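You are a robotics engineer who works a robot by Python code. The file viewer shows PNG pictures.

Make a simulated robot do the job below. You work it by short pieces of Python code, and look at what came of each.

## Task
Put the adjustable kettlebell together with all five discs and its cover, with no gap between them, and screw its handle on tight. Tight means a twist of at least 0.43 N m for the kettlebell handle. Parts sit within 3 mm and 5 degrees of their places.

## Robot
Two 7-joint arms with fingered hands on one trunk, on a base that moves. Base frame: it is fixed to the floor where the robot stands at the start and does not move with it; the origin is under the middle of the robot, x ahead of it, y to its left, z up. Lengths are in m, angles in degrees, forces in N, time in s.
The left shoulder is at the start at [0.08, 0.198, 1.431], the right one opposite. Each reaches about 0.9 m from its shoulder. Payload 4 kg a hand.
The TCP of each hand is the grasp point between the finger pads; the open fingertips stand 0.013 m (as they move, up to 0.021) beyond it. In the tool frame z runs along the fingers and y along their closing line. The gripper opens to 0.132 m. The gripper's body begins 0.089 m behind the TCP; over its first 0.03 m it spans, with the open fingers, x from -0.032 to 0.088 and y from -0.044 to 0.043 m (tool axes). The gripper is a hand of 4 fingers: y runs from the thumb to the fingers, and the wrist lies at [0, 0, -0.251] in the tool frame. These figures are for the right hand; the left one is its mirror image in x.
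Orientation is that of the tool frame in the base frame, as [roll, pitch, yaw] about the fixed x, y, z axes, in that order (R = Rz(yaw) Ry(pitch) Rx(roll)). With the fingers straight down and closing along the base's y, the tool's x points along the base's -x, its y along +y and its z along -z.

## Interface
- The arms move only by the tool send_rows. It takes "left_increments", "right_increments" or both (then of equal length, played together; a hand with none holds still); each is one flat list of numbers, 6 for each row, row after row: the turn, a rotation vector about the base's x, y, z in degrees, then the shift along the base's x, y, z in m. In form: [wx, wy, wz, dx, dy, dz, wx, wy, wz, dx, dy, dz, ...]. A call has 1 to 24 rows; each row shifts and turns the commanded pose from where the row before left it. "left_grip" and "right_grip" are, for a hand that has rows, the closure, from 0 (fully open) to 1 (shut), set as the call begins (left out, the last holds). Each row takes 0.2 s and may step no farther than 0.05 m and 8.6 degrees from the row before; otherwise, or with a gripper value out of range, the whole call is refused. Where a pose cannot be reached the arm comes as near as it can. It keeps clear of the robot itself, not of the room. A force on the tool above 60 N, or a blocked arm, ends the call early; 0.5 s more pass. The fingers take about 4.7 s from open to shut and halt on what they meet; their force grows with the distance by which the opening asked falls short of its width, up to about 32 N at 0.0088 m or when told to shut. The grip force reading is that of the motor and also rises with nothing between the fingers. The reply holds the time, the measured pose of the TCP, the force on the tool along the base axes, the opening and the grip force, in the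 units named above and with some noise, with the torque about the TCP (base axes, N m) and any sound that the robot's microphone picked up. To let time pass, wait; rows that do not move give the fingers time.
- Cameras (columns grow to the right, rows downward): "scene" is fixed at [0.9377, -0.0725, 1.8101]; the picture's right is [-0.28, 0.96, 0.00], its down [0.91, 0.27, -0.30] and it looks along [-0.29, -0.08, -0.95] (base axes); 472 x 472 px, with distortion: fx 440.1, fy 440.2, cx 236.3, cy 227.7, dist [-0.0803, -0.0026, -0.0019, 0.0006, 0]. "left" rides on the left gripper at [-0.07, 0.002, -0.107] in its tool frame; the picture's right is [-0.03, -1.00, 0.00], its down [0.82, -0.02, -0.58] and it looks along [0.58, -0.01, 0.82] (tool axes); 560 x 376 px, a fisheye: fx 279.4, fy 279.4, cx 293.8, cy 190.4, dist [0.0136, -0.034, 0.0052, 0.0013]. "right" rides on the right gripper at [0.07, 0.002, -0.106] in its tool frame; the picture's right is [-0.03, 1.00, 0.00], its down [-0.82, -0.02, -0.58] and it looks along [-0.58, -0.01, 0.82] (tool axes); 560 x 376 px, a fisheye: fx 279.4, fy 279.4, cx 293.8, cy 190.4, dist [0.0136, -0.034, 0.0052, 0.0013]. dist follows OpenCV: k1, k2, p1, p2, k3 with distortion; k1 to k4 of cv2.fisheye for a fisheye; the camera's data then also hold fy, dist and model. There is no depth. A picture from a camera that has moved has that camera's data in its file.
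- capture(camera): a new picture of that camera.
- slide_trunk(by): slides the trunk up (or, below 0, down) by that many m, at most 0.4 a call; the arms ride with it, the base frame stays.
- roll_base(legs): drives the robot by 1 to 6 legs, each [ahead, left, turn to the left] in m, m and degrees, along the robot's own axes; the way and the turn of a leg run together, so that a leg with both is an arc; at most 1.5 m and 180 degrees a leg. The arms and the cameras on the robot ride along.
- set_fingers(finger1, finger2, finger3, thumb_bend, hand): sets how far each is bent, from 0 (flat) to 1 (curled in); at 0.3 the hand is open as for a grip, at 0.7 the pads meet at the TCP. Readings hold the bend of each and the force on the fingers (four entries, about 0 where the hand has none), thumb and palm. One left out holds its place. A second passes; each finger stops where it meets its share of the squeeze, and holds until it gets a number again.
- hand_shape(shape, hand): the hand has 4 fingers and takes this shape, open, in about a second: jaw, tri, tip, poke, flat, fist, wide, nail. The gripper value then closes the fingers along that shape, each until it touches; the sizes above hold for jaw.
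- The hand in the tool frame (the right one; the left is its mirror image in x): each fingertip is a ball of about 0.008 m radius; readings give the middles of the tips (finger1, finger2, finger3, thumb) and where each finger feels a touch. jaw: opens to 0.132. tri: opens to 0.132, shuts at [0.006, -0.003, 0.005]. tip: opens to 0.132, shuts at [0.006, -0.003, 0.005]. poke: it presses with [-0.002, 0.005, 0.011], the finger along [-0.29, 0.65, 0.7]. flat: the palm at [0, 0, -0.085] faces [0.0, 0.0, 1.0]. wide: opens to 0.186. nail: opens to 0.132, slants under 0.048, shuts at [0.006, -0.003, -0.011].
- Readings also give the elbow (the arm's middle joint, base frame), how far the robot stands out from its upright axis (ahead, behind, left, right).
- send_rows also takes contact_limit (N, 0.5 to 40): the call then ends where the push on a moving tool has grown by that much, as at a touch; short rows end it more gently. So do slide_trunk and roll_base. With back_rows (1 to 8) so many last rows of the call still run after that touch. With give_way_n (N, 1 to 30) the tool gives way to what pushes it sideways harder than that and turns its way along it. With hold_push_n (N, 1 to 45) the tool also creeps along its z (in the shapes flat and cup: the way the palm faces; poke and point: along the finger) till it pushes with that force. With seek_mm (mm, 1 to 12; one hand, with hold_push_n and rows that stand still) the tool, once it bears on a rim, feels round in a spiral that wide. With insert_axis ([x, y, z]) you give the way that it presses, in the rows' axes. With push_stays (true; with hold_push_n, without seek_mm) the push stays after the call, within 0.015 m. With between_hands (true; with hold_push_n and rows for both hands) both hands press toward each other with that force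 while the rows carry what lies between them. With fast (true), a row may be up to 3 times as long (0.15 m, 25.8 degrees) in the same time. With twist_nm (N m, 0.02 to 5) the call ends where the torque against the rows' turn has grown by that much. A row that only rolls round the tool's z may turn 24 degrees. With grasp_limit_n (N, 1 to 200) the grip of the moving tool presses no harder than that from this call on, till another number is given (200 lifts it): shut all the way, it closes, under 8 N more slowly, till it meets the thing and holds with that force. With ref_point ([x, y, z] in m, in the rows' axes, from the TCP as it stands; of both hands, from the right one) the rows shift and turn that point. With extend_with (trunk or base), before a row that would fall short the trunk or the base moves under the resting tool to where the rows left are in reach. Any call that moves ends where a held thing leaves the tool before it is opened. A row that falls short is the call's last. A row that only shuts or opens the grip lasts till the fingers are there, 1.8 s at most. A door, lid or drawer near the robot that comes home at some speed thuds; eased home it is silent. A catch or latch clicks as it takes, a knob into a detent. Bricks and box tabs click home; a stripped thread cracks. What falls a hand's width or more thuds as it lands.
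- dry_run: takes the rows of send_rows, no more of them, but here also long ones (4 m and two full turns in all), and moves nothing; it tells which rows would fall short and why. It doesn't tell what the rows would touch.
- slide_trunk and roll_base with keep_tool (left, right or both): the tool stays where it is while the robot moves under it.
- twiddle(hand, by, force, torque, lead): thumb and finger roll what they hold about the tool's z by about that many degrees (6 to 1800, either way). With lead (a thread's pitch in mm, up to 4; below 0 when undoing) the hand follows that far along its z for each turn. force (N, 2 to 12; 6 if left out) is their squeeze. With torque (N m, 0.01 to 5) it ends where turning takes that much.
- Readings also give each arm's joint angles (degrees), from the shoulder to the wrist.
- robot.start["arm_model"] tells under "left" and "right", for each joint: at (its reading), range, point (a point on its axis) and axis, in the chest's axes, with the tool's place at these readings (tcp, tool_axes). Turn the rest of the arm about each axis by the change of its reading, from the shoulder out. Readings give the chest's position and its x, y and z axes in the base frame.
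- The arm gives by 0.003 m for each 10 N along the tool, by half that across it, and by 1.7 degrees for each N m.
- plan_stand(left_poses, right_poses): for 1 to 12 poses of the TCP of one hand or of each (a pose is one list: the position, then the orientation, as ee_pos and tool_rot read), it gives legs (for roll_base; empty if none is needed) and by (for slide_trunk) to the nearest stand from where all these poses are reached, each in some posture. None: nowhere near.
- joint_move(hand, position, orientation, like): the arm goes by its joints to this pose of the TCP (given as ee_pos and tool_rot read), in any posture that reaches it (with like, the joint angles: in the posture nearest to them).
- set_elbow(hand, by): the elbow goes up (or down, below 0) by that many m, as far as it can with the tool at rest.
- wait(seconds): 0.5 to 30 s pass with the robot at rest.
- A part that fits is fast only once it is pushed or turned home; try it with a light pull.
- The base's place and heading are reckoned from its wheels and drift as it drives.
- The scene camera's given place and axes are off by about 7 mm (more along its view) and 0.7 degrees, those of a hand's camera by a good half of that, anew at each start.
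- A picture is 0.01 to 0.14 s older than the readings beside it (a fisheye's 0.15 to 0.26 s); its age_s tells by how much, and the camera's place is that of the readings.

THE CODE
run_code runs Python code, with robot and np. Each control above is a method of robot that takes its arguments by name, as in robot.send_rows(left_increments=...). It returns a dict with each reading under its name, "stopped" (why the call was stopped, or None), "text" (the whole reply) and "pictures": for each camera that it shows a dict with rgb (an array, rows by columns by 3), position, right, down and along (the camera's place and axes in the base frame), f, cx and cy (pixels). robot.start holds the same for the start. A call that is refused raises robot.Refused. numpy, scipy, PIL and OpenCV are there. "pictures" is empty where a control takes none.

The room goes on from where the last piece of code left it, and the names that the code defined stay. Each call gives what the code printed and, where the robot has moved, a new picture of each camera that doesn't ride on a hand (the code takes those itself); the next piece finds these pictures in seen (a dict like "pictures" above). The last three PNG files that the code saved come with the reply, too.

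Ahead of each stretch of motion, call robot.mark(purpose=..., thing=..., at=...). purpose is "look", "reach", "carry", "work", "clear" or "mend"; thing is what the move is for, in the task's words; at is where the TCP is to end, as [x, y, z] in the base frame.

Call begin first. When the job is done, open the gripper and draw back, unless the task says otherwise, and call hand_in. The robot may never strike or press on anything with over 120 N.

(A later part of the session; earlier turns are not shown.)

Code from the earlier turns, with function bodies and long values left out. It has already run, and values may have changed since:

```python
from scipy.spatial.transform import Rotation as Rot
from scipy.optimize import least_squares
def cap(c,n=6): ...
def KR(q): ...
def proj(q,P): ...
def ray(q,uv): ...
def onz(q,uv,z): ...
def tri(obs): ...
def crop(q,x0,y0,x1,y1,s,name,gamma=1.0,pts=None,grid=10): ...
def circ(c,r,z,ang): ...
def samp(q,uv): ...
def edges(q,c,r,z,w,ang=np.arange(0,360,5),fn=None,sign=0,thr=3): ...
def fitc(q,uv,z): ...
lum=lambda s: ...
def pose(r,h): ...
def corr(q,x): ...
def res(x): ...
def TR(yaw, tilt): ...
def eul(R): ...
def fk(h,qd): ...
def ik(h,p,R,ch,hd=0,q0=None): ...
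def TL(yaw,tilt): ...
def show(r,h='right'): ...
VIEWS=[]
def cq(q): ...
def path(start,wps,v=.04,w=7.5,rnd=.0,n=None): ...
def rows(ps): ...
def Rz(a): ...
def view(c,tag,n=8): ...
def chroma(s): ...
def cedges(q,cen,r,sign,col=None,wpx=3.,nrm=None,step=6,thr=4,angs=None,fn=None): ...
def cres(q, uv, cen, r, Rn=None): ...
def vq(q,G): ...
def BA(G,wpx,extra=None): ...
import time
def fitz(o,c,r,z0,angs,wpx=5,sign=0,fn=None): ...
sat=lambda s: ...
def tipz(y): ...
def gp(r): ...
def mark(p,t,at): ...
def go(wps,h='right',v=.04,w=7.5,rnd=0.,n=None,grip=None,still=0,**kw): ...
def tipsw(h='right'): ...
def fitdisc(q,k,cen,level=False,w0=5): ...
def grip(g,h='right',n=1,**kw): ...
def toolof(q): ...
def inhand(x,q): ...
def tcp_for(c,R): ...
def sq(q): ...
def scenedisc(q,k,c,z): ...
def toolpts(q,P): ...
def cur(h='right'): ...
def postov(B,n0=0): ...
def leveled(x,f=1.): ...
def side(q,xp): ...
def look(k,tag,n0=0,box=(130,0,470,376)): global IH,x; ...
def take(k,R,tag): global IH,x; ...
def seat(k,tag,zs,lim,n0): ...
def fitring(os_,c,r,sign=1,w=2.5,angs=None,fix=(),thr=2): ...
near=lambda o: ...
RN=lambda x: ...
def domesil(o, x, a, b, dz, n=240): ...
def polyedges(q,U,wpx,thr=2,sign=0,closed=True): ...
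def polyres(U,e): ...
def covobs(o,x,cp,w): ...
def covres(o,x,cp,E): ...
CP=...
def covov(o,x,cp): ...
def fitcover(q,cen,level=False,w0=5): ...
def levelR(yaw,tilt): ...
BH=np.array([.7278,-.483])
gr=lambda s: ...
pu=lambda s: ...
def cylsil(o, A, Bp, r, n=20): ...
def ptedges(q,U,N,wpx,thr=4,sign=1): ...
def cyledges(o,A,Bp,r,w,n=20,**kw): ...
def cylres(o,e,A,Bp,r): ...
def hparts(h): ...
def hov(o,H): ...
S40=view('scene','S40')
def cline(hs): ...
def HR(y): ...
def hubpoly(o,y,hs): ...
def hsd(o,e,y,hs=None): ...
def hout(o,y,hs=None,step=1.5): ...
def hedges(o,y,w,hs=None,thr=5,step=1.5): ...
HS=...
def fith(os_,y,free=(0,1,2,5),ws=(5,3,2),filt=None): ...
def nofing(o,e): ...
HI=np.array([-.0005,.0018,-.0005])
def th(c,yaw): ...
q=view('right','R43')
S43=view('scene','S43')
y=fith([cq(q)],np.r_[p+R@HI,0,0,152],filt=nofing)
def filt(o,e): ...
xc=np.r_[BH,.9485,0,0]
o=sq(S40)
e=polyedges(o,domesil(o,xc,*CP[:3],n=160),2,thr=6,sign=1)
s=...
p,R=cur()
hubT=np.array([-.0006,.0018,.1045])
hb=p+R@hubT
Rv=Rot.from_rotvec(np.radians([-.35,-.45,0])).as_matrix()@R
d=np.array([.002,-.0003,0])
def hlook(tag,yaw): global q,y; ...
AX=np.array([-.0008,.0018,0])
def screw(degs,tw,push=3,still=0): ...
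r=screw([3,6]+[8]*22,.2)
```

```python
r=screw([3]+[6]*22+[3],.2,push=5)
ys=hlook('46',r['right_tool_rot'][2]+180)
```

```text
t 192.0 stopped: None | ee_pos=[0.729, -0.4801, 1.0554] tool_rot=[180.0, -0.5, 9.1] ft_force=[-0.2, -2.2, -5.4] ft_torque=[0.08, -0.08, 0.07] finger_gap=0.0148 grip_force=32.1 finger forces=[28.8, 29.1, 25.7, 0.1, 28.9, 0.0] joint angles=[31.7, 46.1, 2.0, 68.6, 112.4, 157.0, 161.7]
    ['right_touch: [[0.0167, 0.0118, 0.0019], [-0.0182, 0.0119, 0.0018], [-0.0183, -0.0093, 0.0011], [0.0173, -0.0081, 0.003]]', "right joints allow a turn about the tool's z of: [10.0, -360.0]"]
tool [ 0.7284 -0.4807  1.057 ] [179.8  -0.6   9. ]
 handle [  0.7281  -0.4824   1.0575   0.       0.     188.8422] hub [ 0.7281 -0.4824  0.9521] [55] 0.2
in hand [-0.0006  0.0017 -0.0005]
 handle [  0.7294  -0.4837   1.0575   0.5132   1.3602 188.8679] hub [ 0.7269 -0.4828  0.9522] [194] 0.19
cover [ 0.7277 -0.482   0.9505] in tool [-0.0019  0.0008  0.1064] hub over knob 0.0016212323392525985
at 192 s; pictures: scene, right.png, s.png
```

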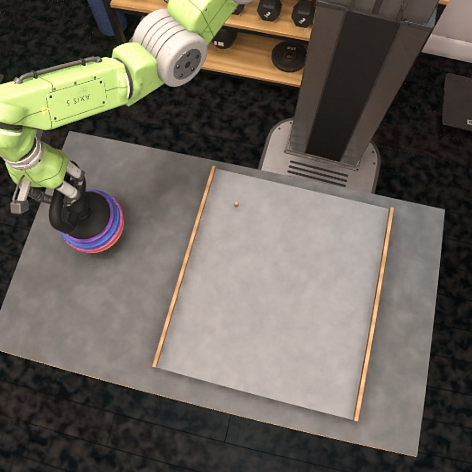

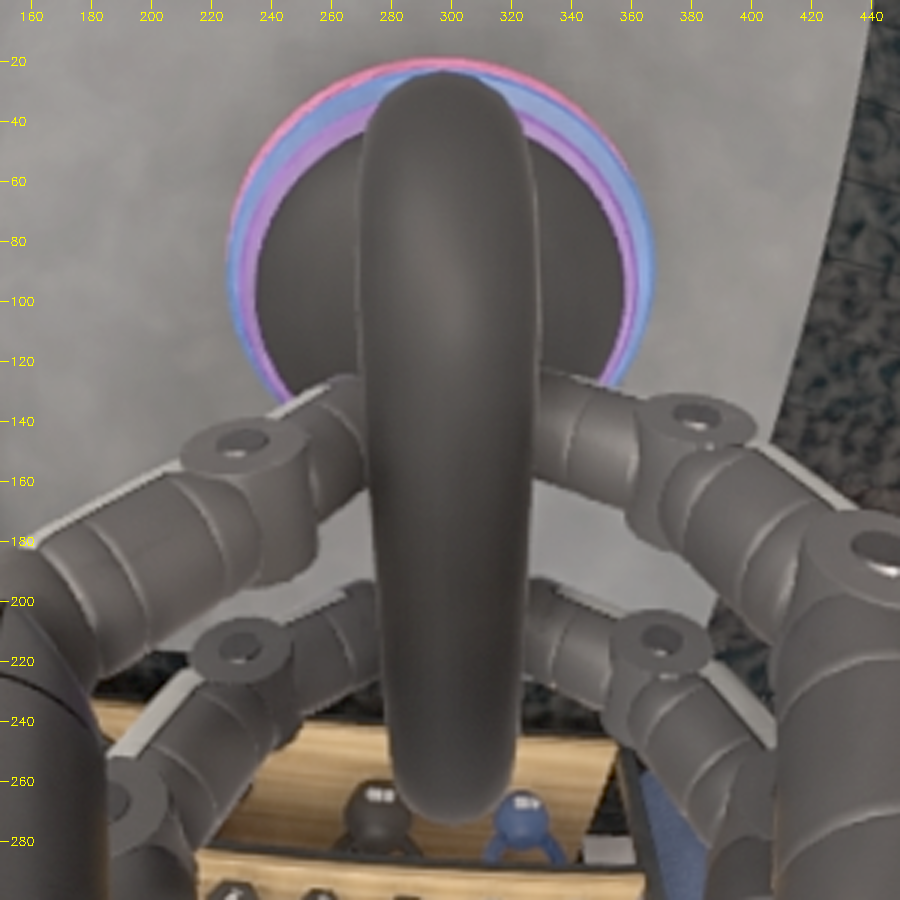

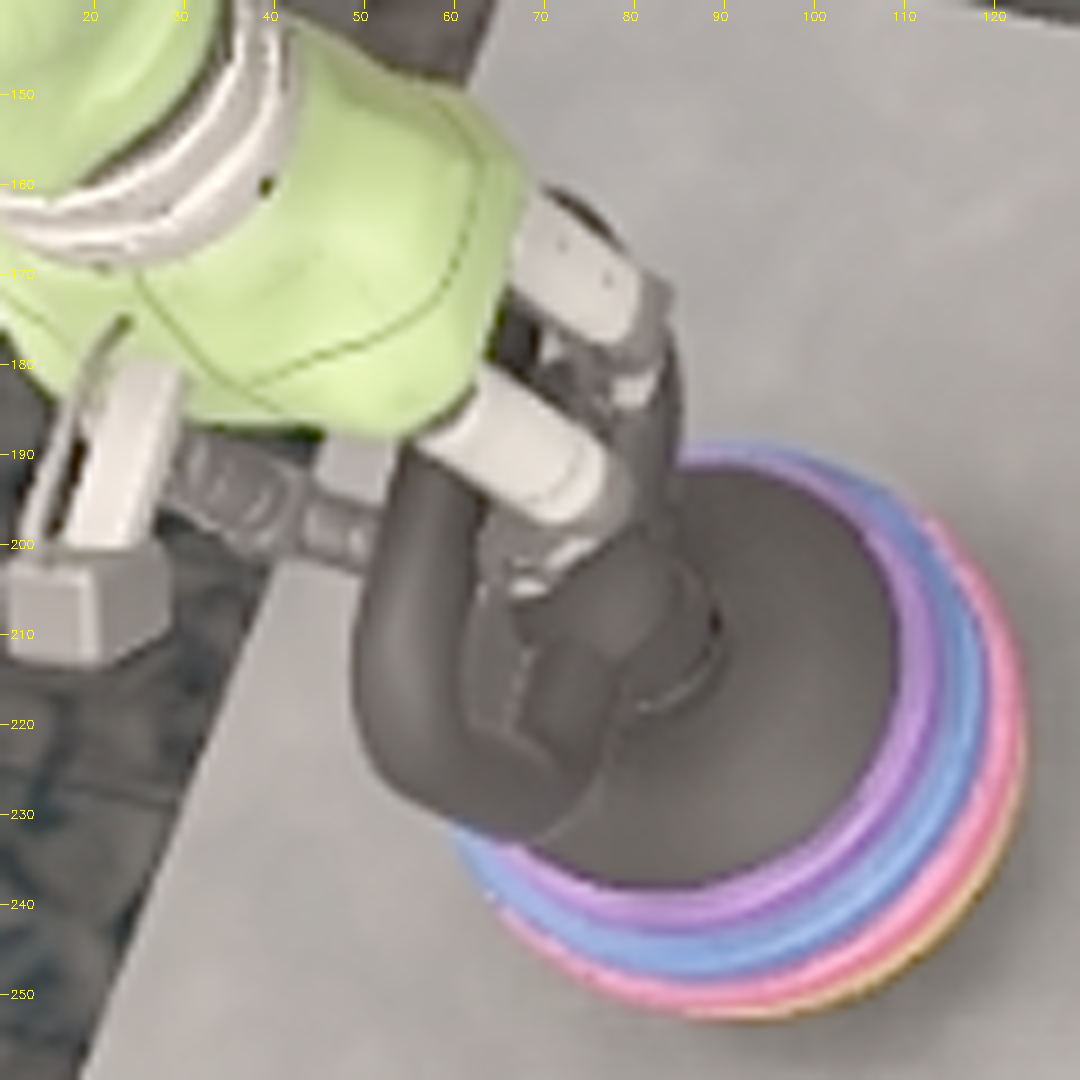

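```python
mark('reach','kettlebell handle',[.7275,-.4825,1.058])
p0,R0_=cur(); yb=y.copy()
r=grip(.64,n=2); assert max(r['right_finger forces'])<2
p,R=cur(); ax=-R[:,2]
ps=[(p,R),(p+[0,0,.014],R),(p+[0,0,.036],R),(p+[0,0,.042],R)]
for a in np.cumsum([8,18,22,22,22,22,22,22,16,6]): ps.append((p+[0,0,.042],Rot.from_rotvec(ax*np.radians(a)).as_matrix()@R))
ps+=path(ps[-1],[(np.r_[yb[:2],yb[2]+.002],TR(yb[5]-180,0))],n=4)[1:]
t=robot.dry_run(right_increments=rows(ps))['text'];print(t); assert t.startswith('every row')
r=show(robot.send_rows(right_increments=rows(ps)))
HI=np.array([0,0,.002]);ys=hlook('47',yb[5]-180)
```

```text
t 194.8 stopped: None | ee_pos=[0.7277, -0.4783, 1.0579] tool_rot=[179.8, -0.3, 9.1] ft_force=[-0.1, 0.7, -0.1] ft_torque=[0.01, 0.01, 0.02] finger_gap=0.0474 grip_force=0.0 finger forces=[0.0, 0.1, 0.0, 0.0, 0.0, 0.0] joint angles=[31.6, 46.1, 2.2, 68.5, 112.0, 157.4, 161.4]
    ['left_mean force: [0.01, 0.03, 0.09]', 'right_mean force: [0.67, -0.77, -1.31]', "right joints allow a turn about the tool's z of: [10.0, -360.0]"]
[[0.0181, 0.0313, 0.0059], [-0.0187, 0.0319, 0.0043], [-0.018, -0.0304, 0.0051], [0.0178, -0.0325, 0.006]] [0.55, 0.56, 0.56, 0.56]
every row is in reach
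right fingertips at the last pose, as now bent (base frame): [[0.707, -0.455, 1.05], [0.742, -0.449, 1.051], [0.752, -0.512, 1.051], [0.717, -0.518, 1.051]]
t 198.6 stopped: None | ee_pos=[0.729, -0.4837, 1.0565] tool_rot=[179.6, 0.0, -171.1] ft_force=[0.4, 0.3, 0.4] ft_torque=[0.0, -0.01, -0.01] finger_gap=0.0474 grip_force=0.1 finger forces=[0.1, 0.0, 0.0, 0.0, 0.0, 0.0] joint angles=[32.1, 31.5, 51.5, 19.7, 134.0, 128.9, 2.9]
    ["right joints allow a turn about the tool's z of: [180.0, -180.0]"]
tool [ 0.7281 -0.484   1.058 ] [ 179.8   -0.1 -171.1]
 handle [ 0.7265 -0.4824  1.0539  0.      0.      8.7378] hub [ 0.7265 -0.4824  0.9485] [42] 0.21
in hand [0.0013 0.0018 0.0041]
 handle [ 0.7277 -0.4853  1.0539  0.0965 -0.3238  8.1455] hub [ 0.7283 -0.4851  0.9485] [173] 0.23
cover [ 0.7258 -0.4825  0.9457] in tool [0.0018 0.0013 0.1123] hub over knob 0.0028595586906019488
at 199 s; pictures: scene, right.png, s.png
```

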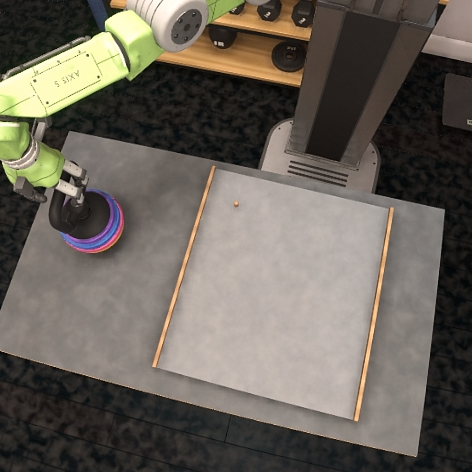

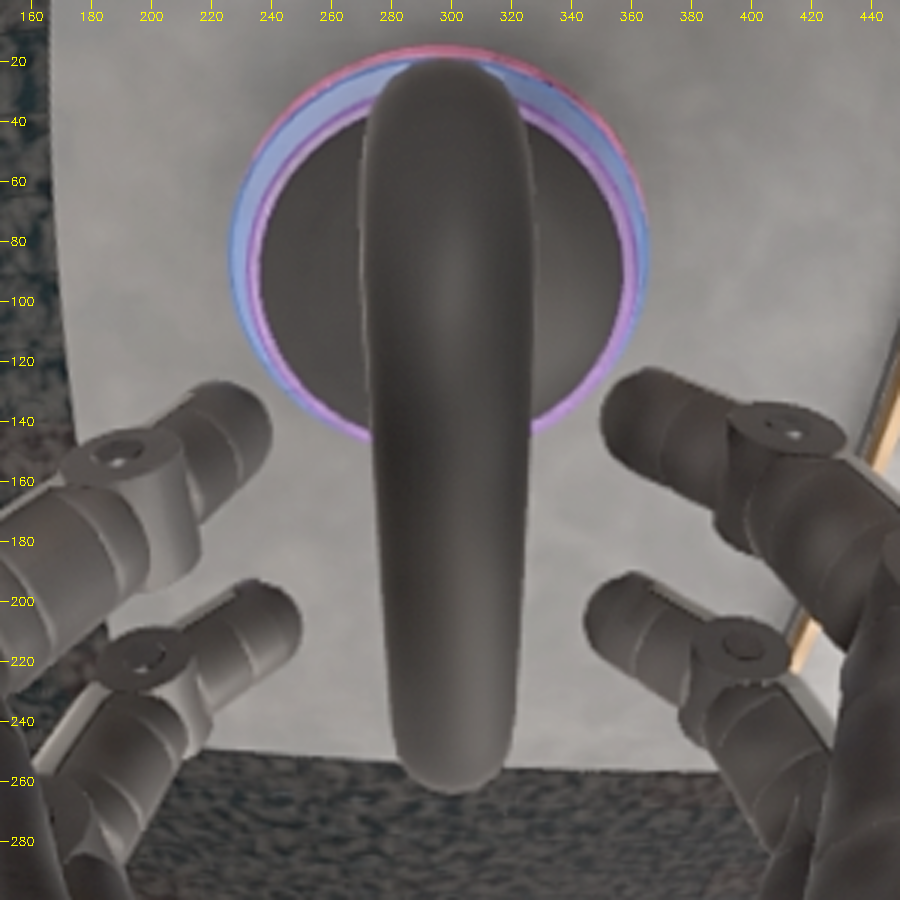

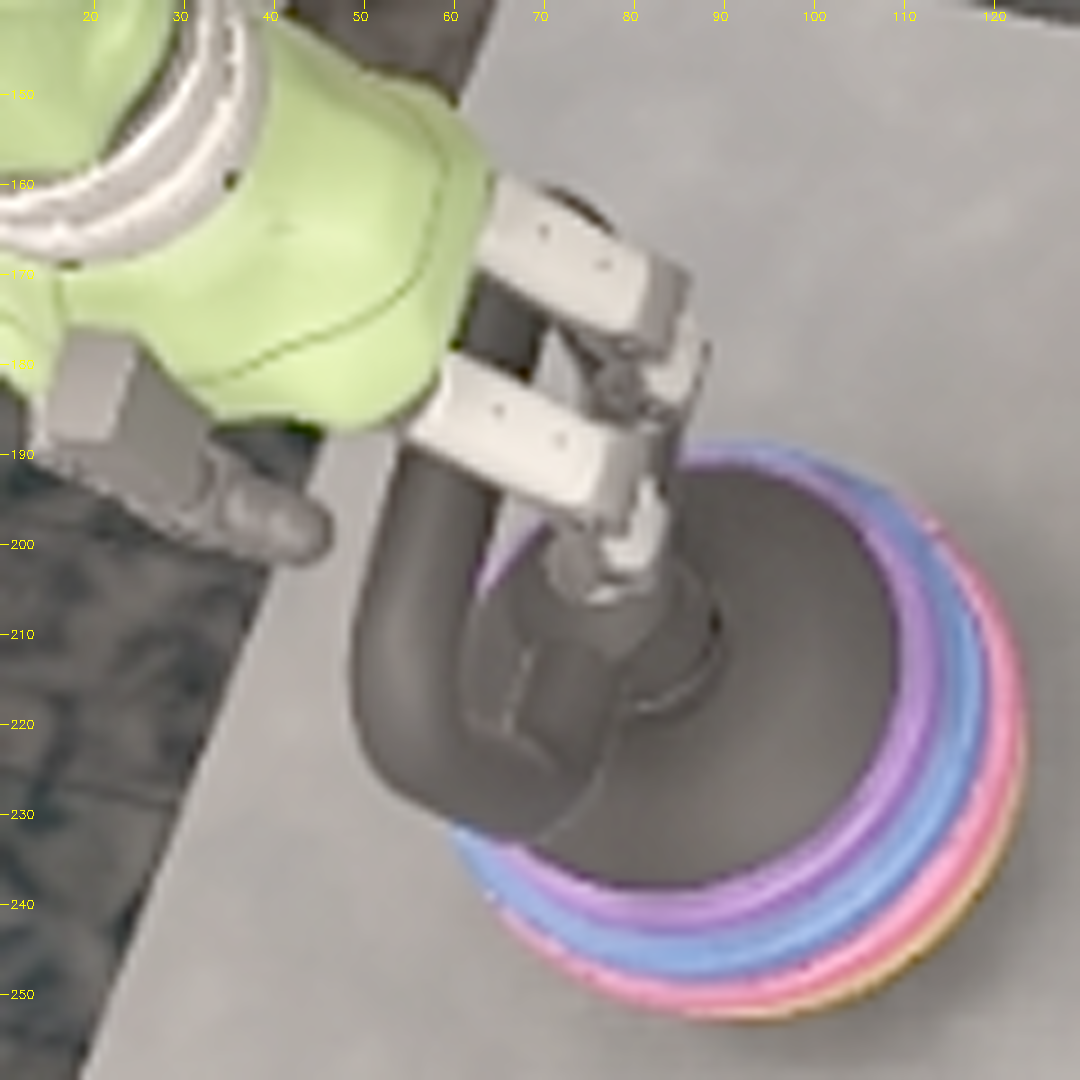

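```python
r=show(robot.send_rows(right_increments=[0,0,0,-.0012,0,-.0012]+[0.]*6*6,right_grip=1.0)); print(r['right_fingertips'])
assert min(np.array(r['right_finger forces'])[[0,1,2,4]])>10
AX=np.array([0,.0016,0]);HI=np.array([0,.0017,.001])
mark('work','kettlebell handle',cur()[0]-[0,0,.001])
r=screw([3]+[6]*22+[4],.2,push=2)
ys=hlook('48',r['right_tool_rot'][2]+180)
```

```text
t 200.4 stopped: None | ee_pos=[0.7278, -0.486, 1.0517] tool_rot=[179.8, -0.2, -171.2] ft_force=[2.4, -1.4, -5.9] ft_torque=[-0.02, 0.05, 0.01] finger_gap=0.0126 grip_force=31.6 finger forces=[15.9, 15.4, 15.0, 0.0, 17.0, 0.0] joint angles=[32.2, 31.2, 51.1, 20.0, 134.2, 128.4, 3.1]
    ['left_mean force: [0.23, 0.06, 0.09]', 'right_mean force: [0.1, 0.32, -0.07]', 'right_touch: [[0.0181, 0.0111, 0.0006], [-0.017, 0.0112, 0.0011], [-0.018, -0.0059, 0.0001], [0.0174, -0.0065, -0.0009]]', "right joints allow a turn about the tool's z of: [180.0, -180.0]"]
[[0.0182, 0.0156, 0.0039], [-0.0175, 0.0151, 0.0041], [-0.018, -0.0101, 0.0042], [0.0171, -0.0103, 0.0029]]
t 202.1 stopped: stopped in row 7 (right hand): the held thing left the tool; the commanded pose is now the measured one | ee_pos=[0.7278, -0.4831, 1.0358] tool_rot=[179.9, 0.2, 163.2] ft_force=[-0.8, -1.6, -0.5] ft_torque=[0.02, -0.02, 0.03] finger_gap=0.0037 grip_force=32.6 finger forces=[0.0, 0.0, 0.1, 0.0, 1.4, 0.0] joint angles=[32.1, 30.6, 45.4, 26.9, 134.0, 128.8, 28.7]
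    ['right_touch: [-, -, -, [0.0196, -0.0134, -0.0186]]', "right joints allow a turn about the tool's z of: [150.0, -210.0]", 'stopped in row 7 (right hand): the held thing left the tool; the commanded pose is now the measured one']
tool [ 0.7281 -0.4843  1.0382] [179.8   0.1 163.2]
 handle [  0.7273  -0.4791   1.0441   0.       0.     343.4113] hub [ 0.7273 -0.4791  0.9388] [29] 0.46
in hand [ 0.0022  0.0048 -0.006 ]
 handle [  0.726   -0.4831   1.0441  -0.897   -2.4034 346.8384] hub [ 0.7304 -0.4847  0.9389] [153] 0.37
cover [ 0.7267 -0.4828  0.951 ] in tool [0.002  0.0008 0.0872] hub over knob -0.012193642922467274
at 202 s; pictures: scene, right.png, s.png
```

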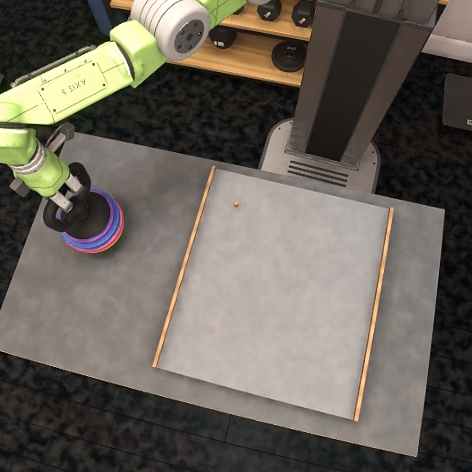

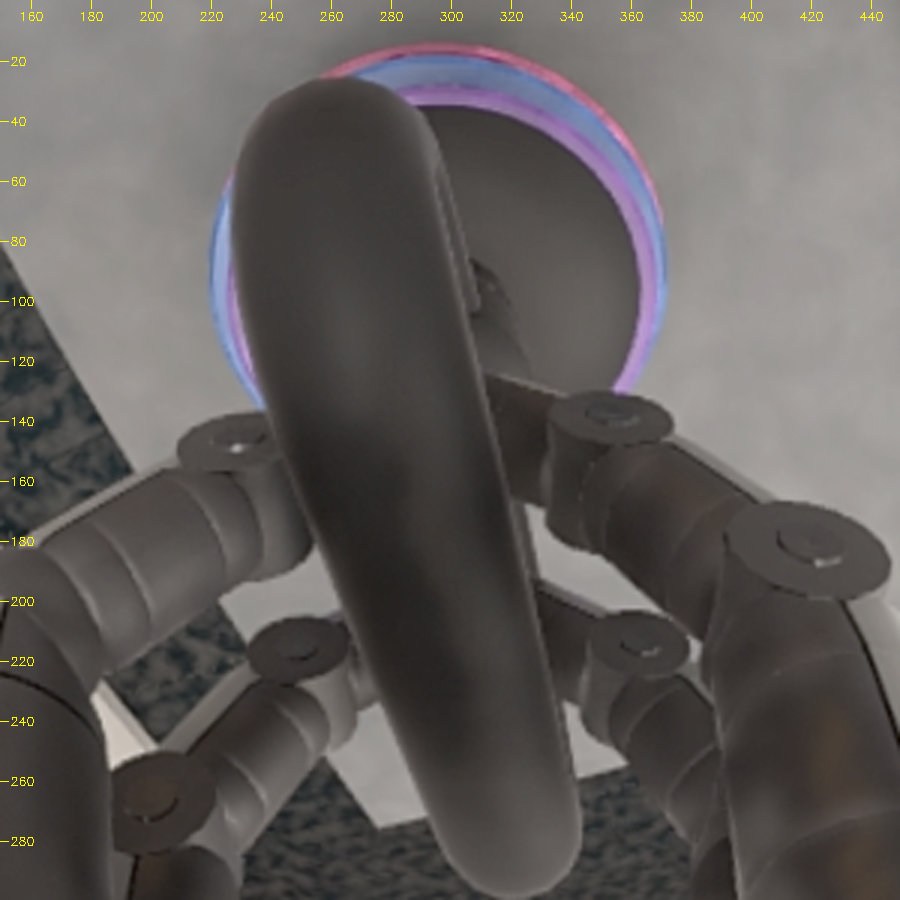

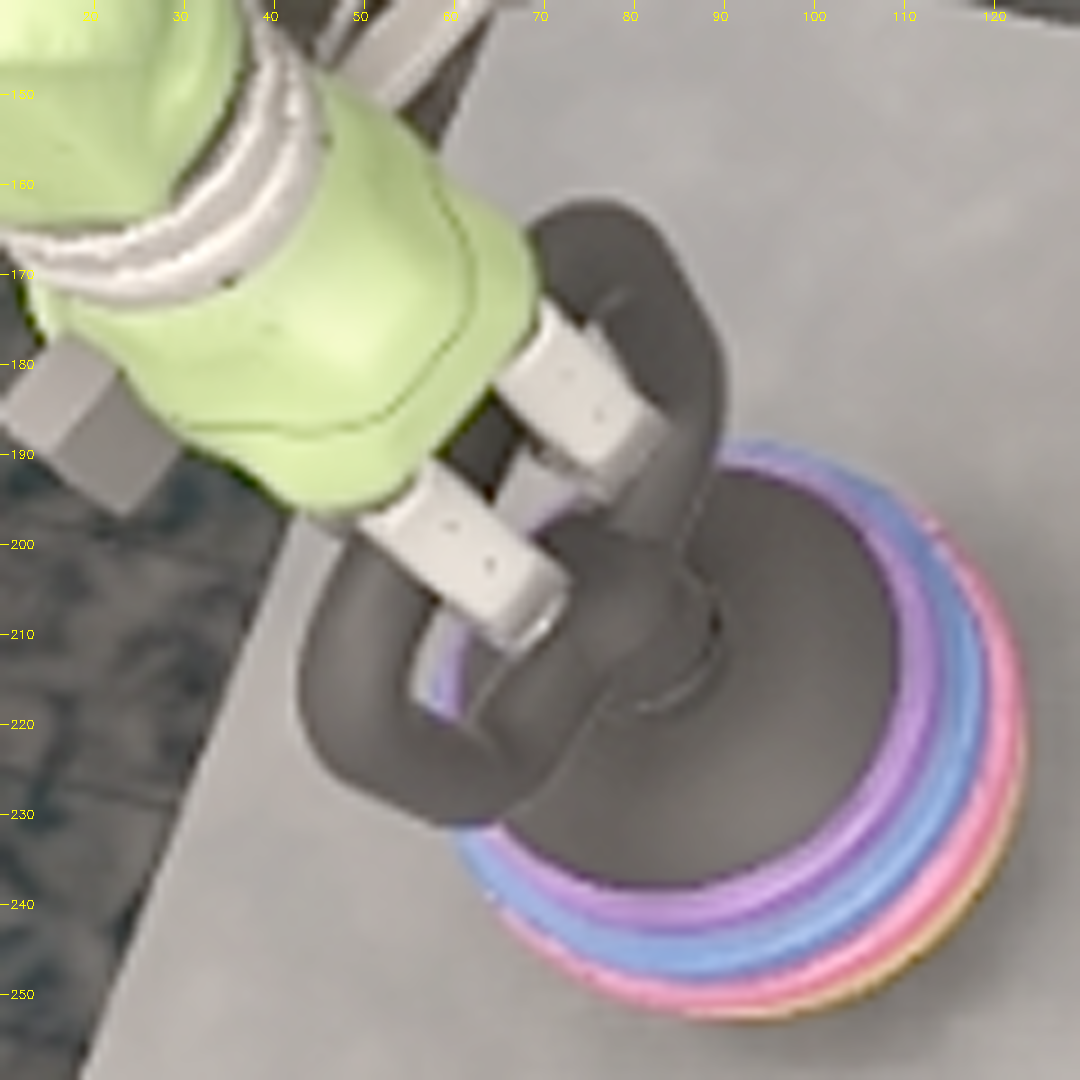

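```python
S48=VIEWS[-1]
ys=fith([sq(S48)],np.r_[.729,-.4835,1.0565,0,0,-7],free=(0,1,3,4,5),filt=filt,ws=(3,2,2))
y=fith([cq(q)],np.r_[.727,-.4826,1.057,0,0,-7],ws=(8,5,3,2),filt=lambda o,e:e[(e[:,1]<50)|(e[:,1]>240)])
print(cur())
crop(q,150,0,450,320,3,'right.png',.6,pts=hout(cq(q),y,step=3)[0],grid=20)
```

```text
handle [ 0.7293 -0.4843  1.0565  0.9913  0.8118 -4.4443] hub [ 0.7278 -0.4825  0.9512] [203] 0.16
 handle [ 0.7275 -0.4833  1.0578  0.      0.     -4.2112] hub [ 0.7275 -0.4833  0.9525] [105] 0.25
(array([ 0.7281, -0.4843,  1.0382]), array([[-0.9574,  0.2888,  0.0032],
       [ 0.2888,  0.9574,  0.0021],
       [-0.0025,  0.0029, -1.    ]]))
at 202 s; pictures: right.png
```

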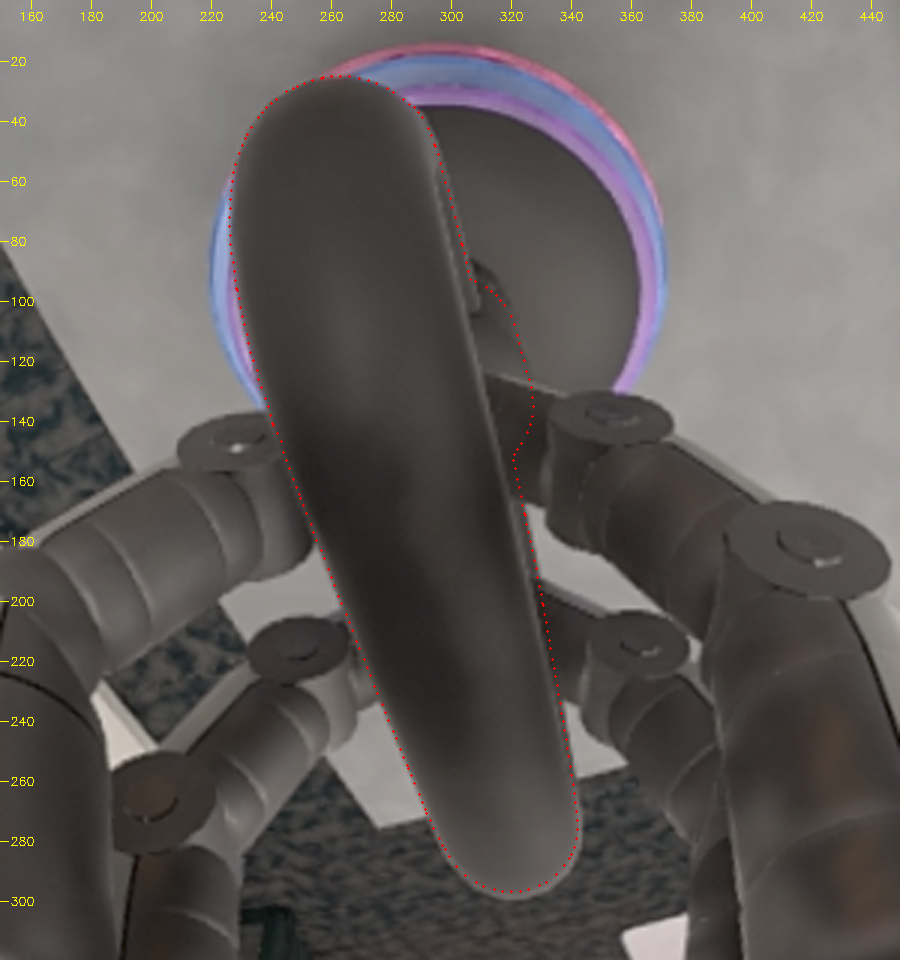

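```python
mark('mend','kettlebell handle',[.728,-.482,1.060])
r=show(robot.send_rows(right_increments=[0,0,6.2,0,0,0]*2+[0.]*6*7,right_grip=.64)); print(r['right_fingertips'])
assert max(r['right_finger forces'])<2 and r['right_finger_gap']>.036
p,R=cur(); ax=-R[:,2]
ps=[(p,R)]+[(p+[0,0,d],R) for d in(.014,.04,.060,.064)]
for a in np.cumsum([8,18,22,22,22,22,22,22,16,6]): ps.append((ps[4][0],Rot.from_rotvec(ax*np.radians(a)).as_matrix()@R))
ps+=path(ps[-1],[([.7282,-.482,1.060],TR(175.7,0))],n=4)[1:]; ps+=[ps[-1]]
t=robot.dry_run(right_increments=rows(ps))['text'];print(t); assert t.startswith('every row')
r=show(robot.send_rows(right_increments=rows(ps)))
HI=np.array([0,0,.004]);ys=hlook('49',175.7)
```

```text
t 204.1 stopped: None | ee_pos=[0.7293, -0.483, 1.0362] tool_rot=[179.8, 0.0, 175.7] ft_force=[-0.5, -0.5, -0.7] ft_torque=[0.0, 0.0, 0.01] finger_gap=0.048 grip_force=0.1 finger forces=[0.0, 0.0, 0.0, 0.1, 0.0, 0.0] joint angles=[32.1, 31.2, 46.2, 24.6, 134.7, 127.7, 16.9]
    ['left_mean force: [-0.05, -0.11, 0.04]', 'right_mean force: [0.1, -0.11, -0.13]', "right joints allow a turn about the tool's z of: [160.0, -190.0]"]
[[0.0182, 0.0317, 0.0041], [-0.0176, 0.0323, 0.0051], [-0.0178, -0.032, 0.0049], [0.0183, -0.0323, 0.0046]]
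every row is in reach
right fingertips at the last pose, as now bent (base frame): [[0.743, -0.516, 1.055], [0.707, -0.513, 1.055], [0.712, -0.449, 1.055], [0.748, -0.452, 1.055]]
t 207.9 stopped: None | ee_pos=[0.7268, -0.4841, 1.0605] tool_rot=[-179.8, 0.6, -4.2] ft_force=[-0.3, 0.4, -0.1] ft_torque=[-0.03, 0.0, -0.03] finger_gap=0.0481 grip_force=0.0 finger forces=[0.0, 0.0, 0.0, 0.0, 0.1, 0.0] joint angles=[32.0, 31.9, 54.8, 14.9, 134.4, 127.7, -163.1]
    ["right joints allow a turn about the tool's z of: [360.0, -10.0]"]
tool [ 0.7262 -0.4825  1.0618] [-179.8    0.6   -4.3]
 handle [  0.7283  -0.4807   1.0516   0.       0.     175.4632] hub [ 0.7283 -0.4807  0.9463] [57] 0.11
in hand [ 0.002  -0.0019  0.0102]
 handle [  0.7279  -0.4866   1.0516   0.7669   0.5457 175.1696] hub [ 0.7269 -0.4851  0.9463] [204] 0.14
cover [ 0.7278 -0.4806  0.9433] in tool [ 0.0026 -0.0016  0.1185] hub over knob 0.002988555017490846
at 208 s; pictures: scene, right.png, s.png
```

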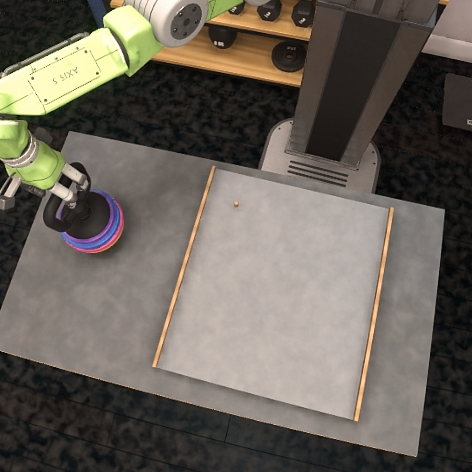

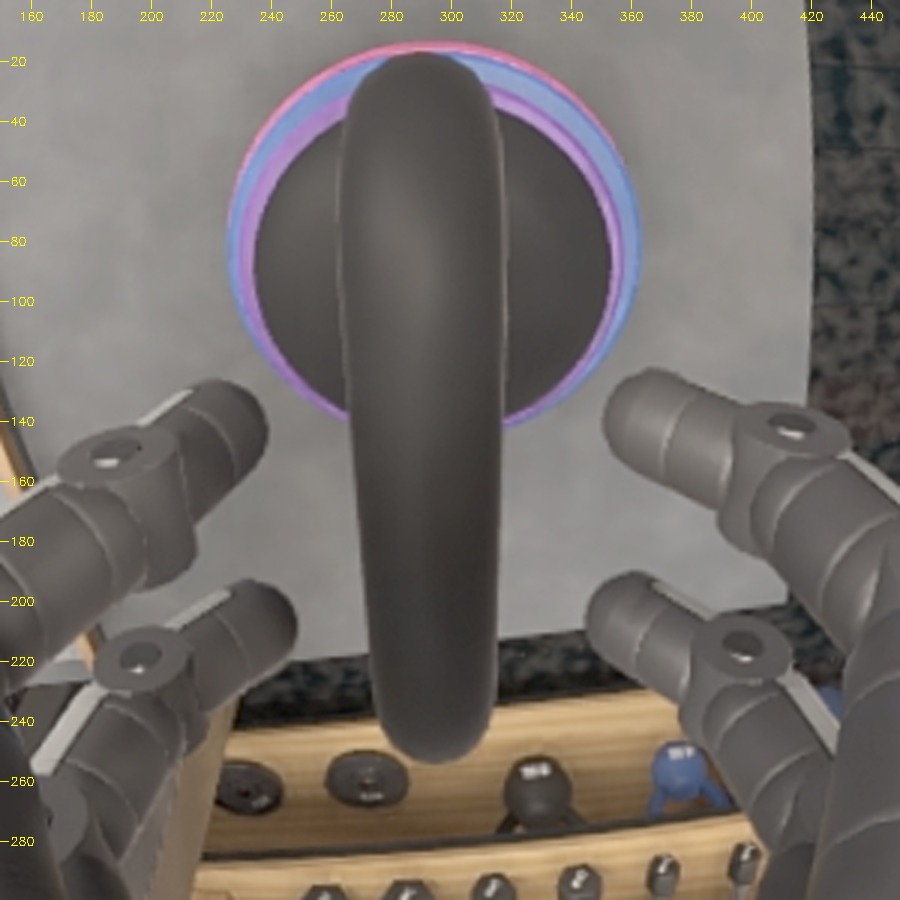

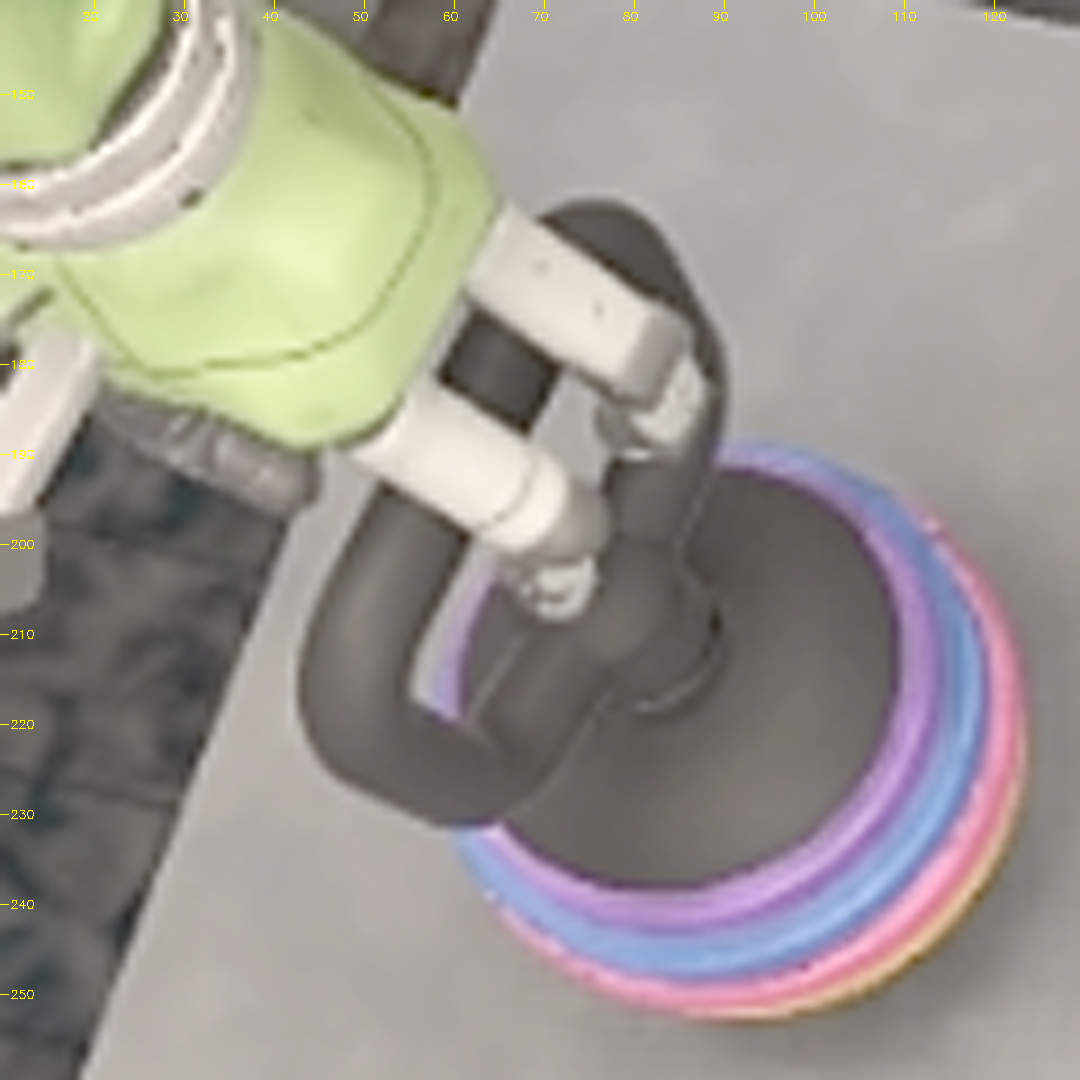

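```python
time.sleep(.4)
ys=hlook('50',175.7); print(q['age_s'])
```

```text
tool [ 0.7262 -0.4825  1.0618] [-179.8    0.6   -4.3]
 handle [  0.7283  -0.4807   1.0516   0.       0.     175.4641] hub [ 0.7283 -0.4807  0.9463] [57] 0.11
in hand [ 0.002  -0.0019  0.0102]
 handle [  0.7279  -0.4866   1.0516   0.8362   0.5499 175.1933] hub [ 0.7269 -0.485   0.9463] [207] 0.15
cover [ 0.7278 -0.4806  0.9433] in tool [ 0.0025 -0.0016  0.1185] hub over knob 0.002984213055734819
0.249
at 208 s; pictures: right.png, s.png
```

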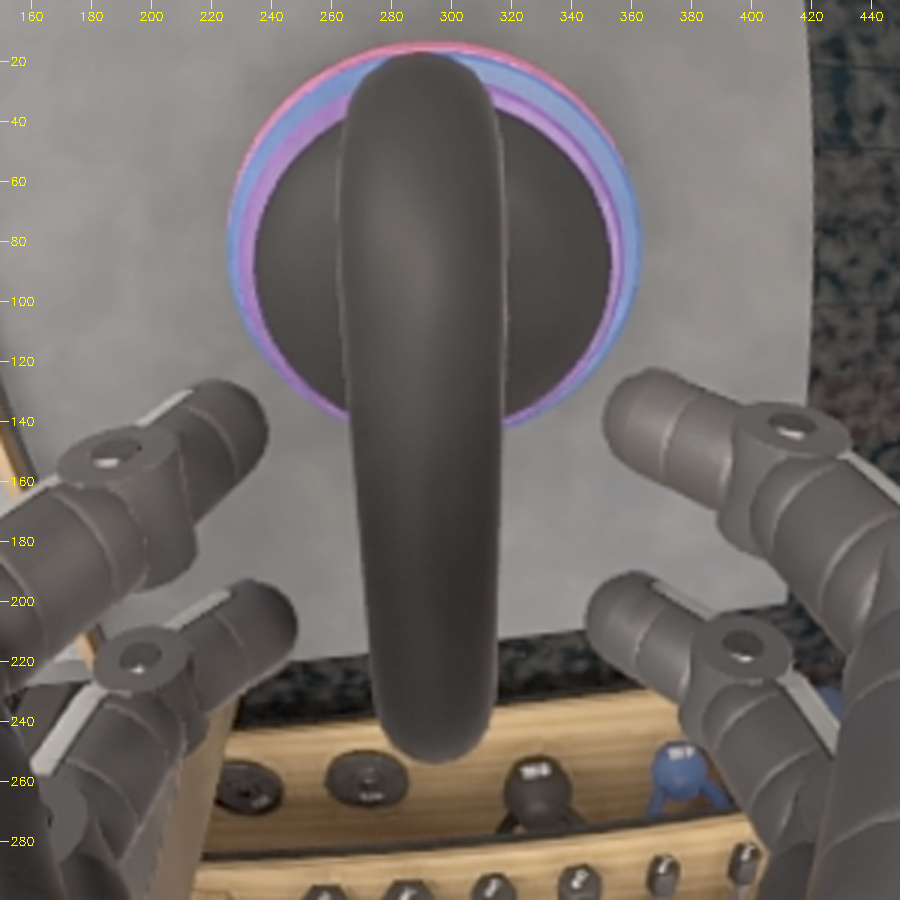

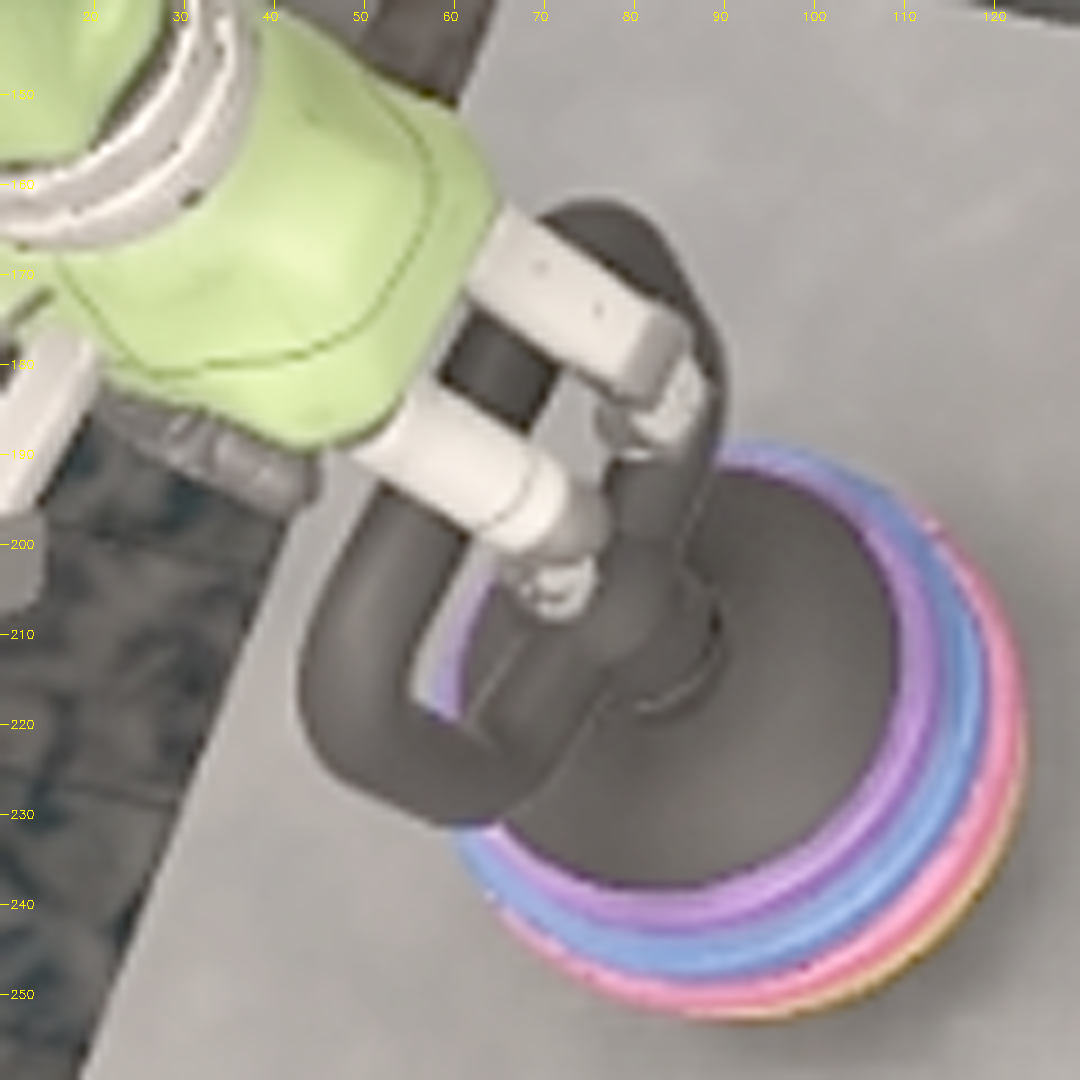

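```python
r=show(robot.send_rows(right_increments=[-.2,-.5,0,.002,.0034,0]+[0.]*6*8,right_grip=1.0)); print(r['right_fingertips'])
HI=np.array([0,.0015,.003]);ys=hlook('51',175.7)
```

```text
t 210.6 stopped: None | ee_pos=[0.7284, -0.4799, 1.0586] tool_rot=[180.0, 0.0, -4.3] ft_force=[-2.0, -0.7, -2.4] ft_torque=[-0.01, -0.02, 0.02] finger_gap=0.017 grip_force=31.9 finger forces=[29.5, 29.3, 28.0, 0.0, 29.8, 0.0] joint angles=[31.6, 30.3, 55.8, 15.9, 134.6, 127.4, -162.5]
    ['left_mean force: [0.2, 0.13, -0.01]', 'right_mean force: [-0.27, -0.75, -0.24]', 'right_touch: [[0.0181, 0.0124, 0.0041], [-0.0183, 0.0121, 0.0027], [-0.0181, -0.01, 0.0036], [0.0178, -0.0104, 0.0031]]', "right joints allow a turn about the tool's z of: [360.0, -10.0]"]
[[0.0181, 0.0178, 0.0049], [-0.0172, 0.017, 0.0047], [-0.0178, -0.0141, 0.0035], [0.0181, -0.014, 0.0037]]
tool [ 0.7269 -0.4801  1.0597] [180.    0.   -4.3]
 handle [  0.7274  -0.4812   1.0579   0.       0.     175.5074] hub [ 0.7274 -0.4812  0.9526] [58] 0.21
in hand [0.0005 0.0011 0.0018]
 handle [  0.7293  -0.4833   1.0579   0.4487   0.4129 175.5368] hub [ 0.7286 -0.4824  0.9526] [217] 0.12
cover [ 0.7266 -0.4808  0.951 ] in tool [-0.0002  0.0007  0.1087] hub over knob 0.0015619989716780802
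at 211 s; pictures: scene, right.png, s.png
```

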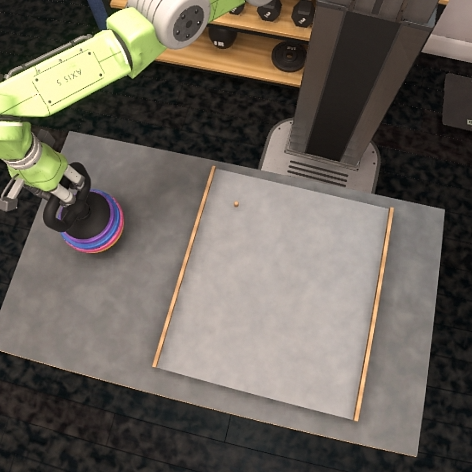

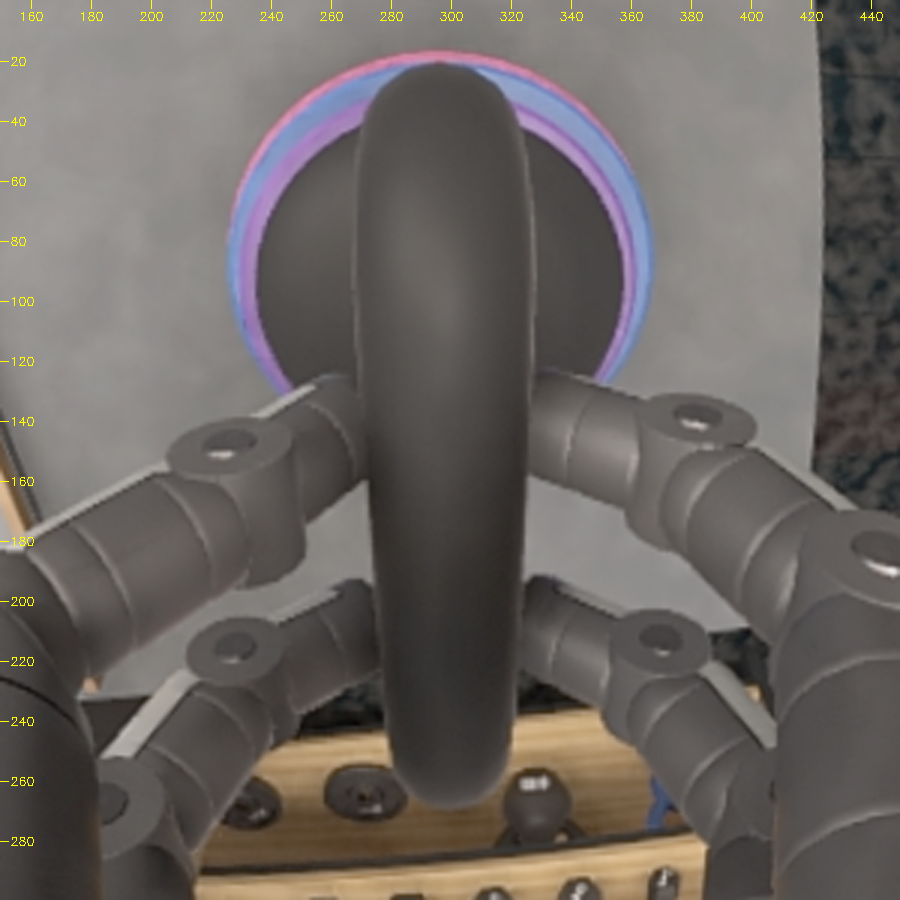

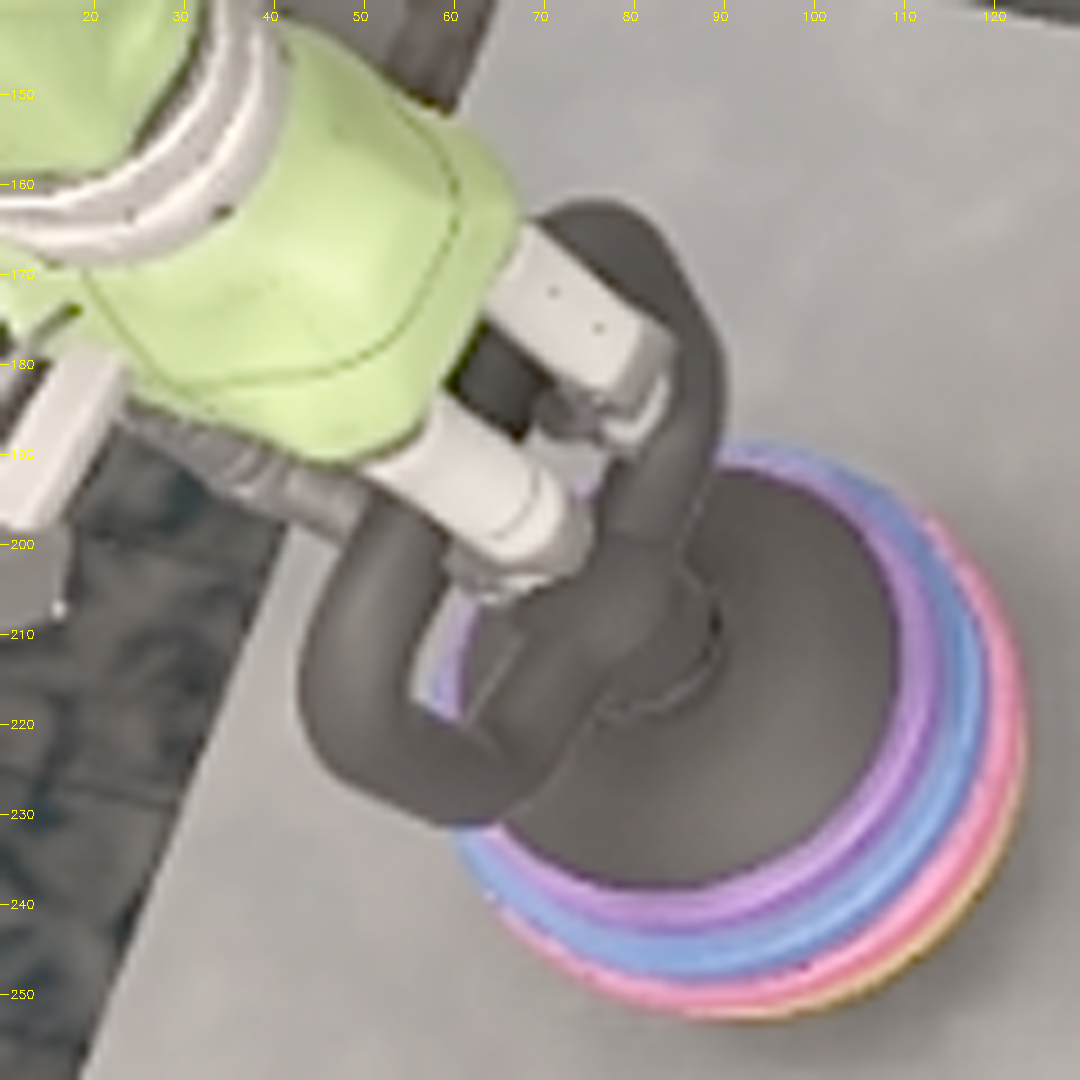

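```python
mark('work','kettlebell handle',cur()[0]-[0,0,.0015])
AX=np.array([0,.0011,0]);HI=np.array([.0004,.0011,.0018])
def screw(degs,tw,still=0):
    p,R=cur(); rw=[]
    for a in degs: rw+=[0,0,-float(a),0,0,-.0022*a/360]
    rw+=[0.]*6*still
    return show(robot.send_rows(right_increments=rw,ref_point=[float(a) for a in R@AX],twist_nm=tw))
r=screw([3]+[6]*23,.22)
ys=hlook('52',r['right_tool_rot'][2]+180)
```

```text
t 215.8 stopped: None | ee_pos=[0.7298, -0.4828, 1.057] tool_rot=[179.7, -0.5, -145.4] ft_force=[-2.1, -2.9, -3.1] ft_torque=[-0.01, -0.03, 0.06] finger_gap=0.0171 grip_force=31.7 finger forces=[29.6, 28.9, 28.7, 0.0, 30.7, 0.1] joint angles=[31.6, 35.0, 34.2, 40.8, 123.5, 142.9, -32.3]
    ['right_touch: [[0.0177, 0.0117, 0.0035], [-0.0182, 0.0127, 0.0028], [-0.019, -0.0096, 0.0032], [0.0194, -0.0107, 0.0037]]', "right joints allow a turn about the tool's z of: [210.0, -150.0]"]
tool [ 0.7296 -0.482   1.0585] [ 179.5   -0.6 -145.5]
 handle [ 0.7284 -0.4816  1.0579  0.      0.     34.4021] hub [ 0.7284 -0.4816  0.9526] [59] 0.15
in hand [0.0008 0.0011 0.0005]
 handle [ 0.7266 -0.484   1.0579  1.7042  0.0767 33.7545] hub [ 0.7265 -0.4808  0.9527] [108] 0.25
cover [ 0.7273 -0.4812  0.9506] in tool [0.0003 0.0011 0.1079] hub over knob 0.0020514428467267587
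at 216 s; pictures: scene, right.png, s.png
```

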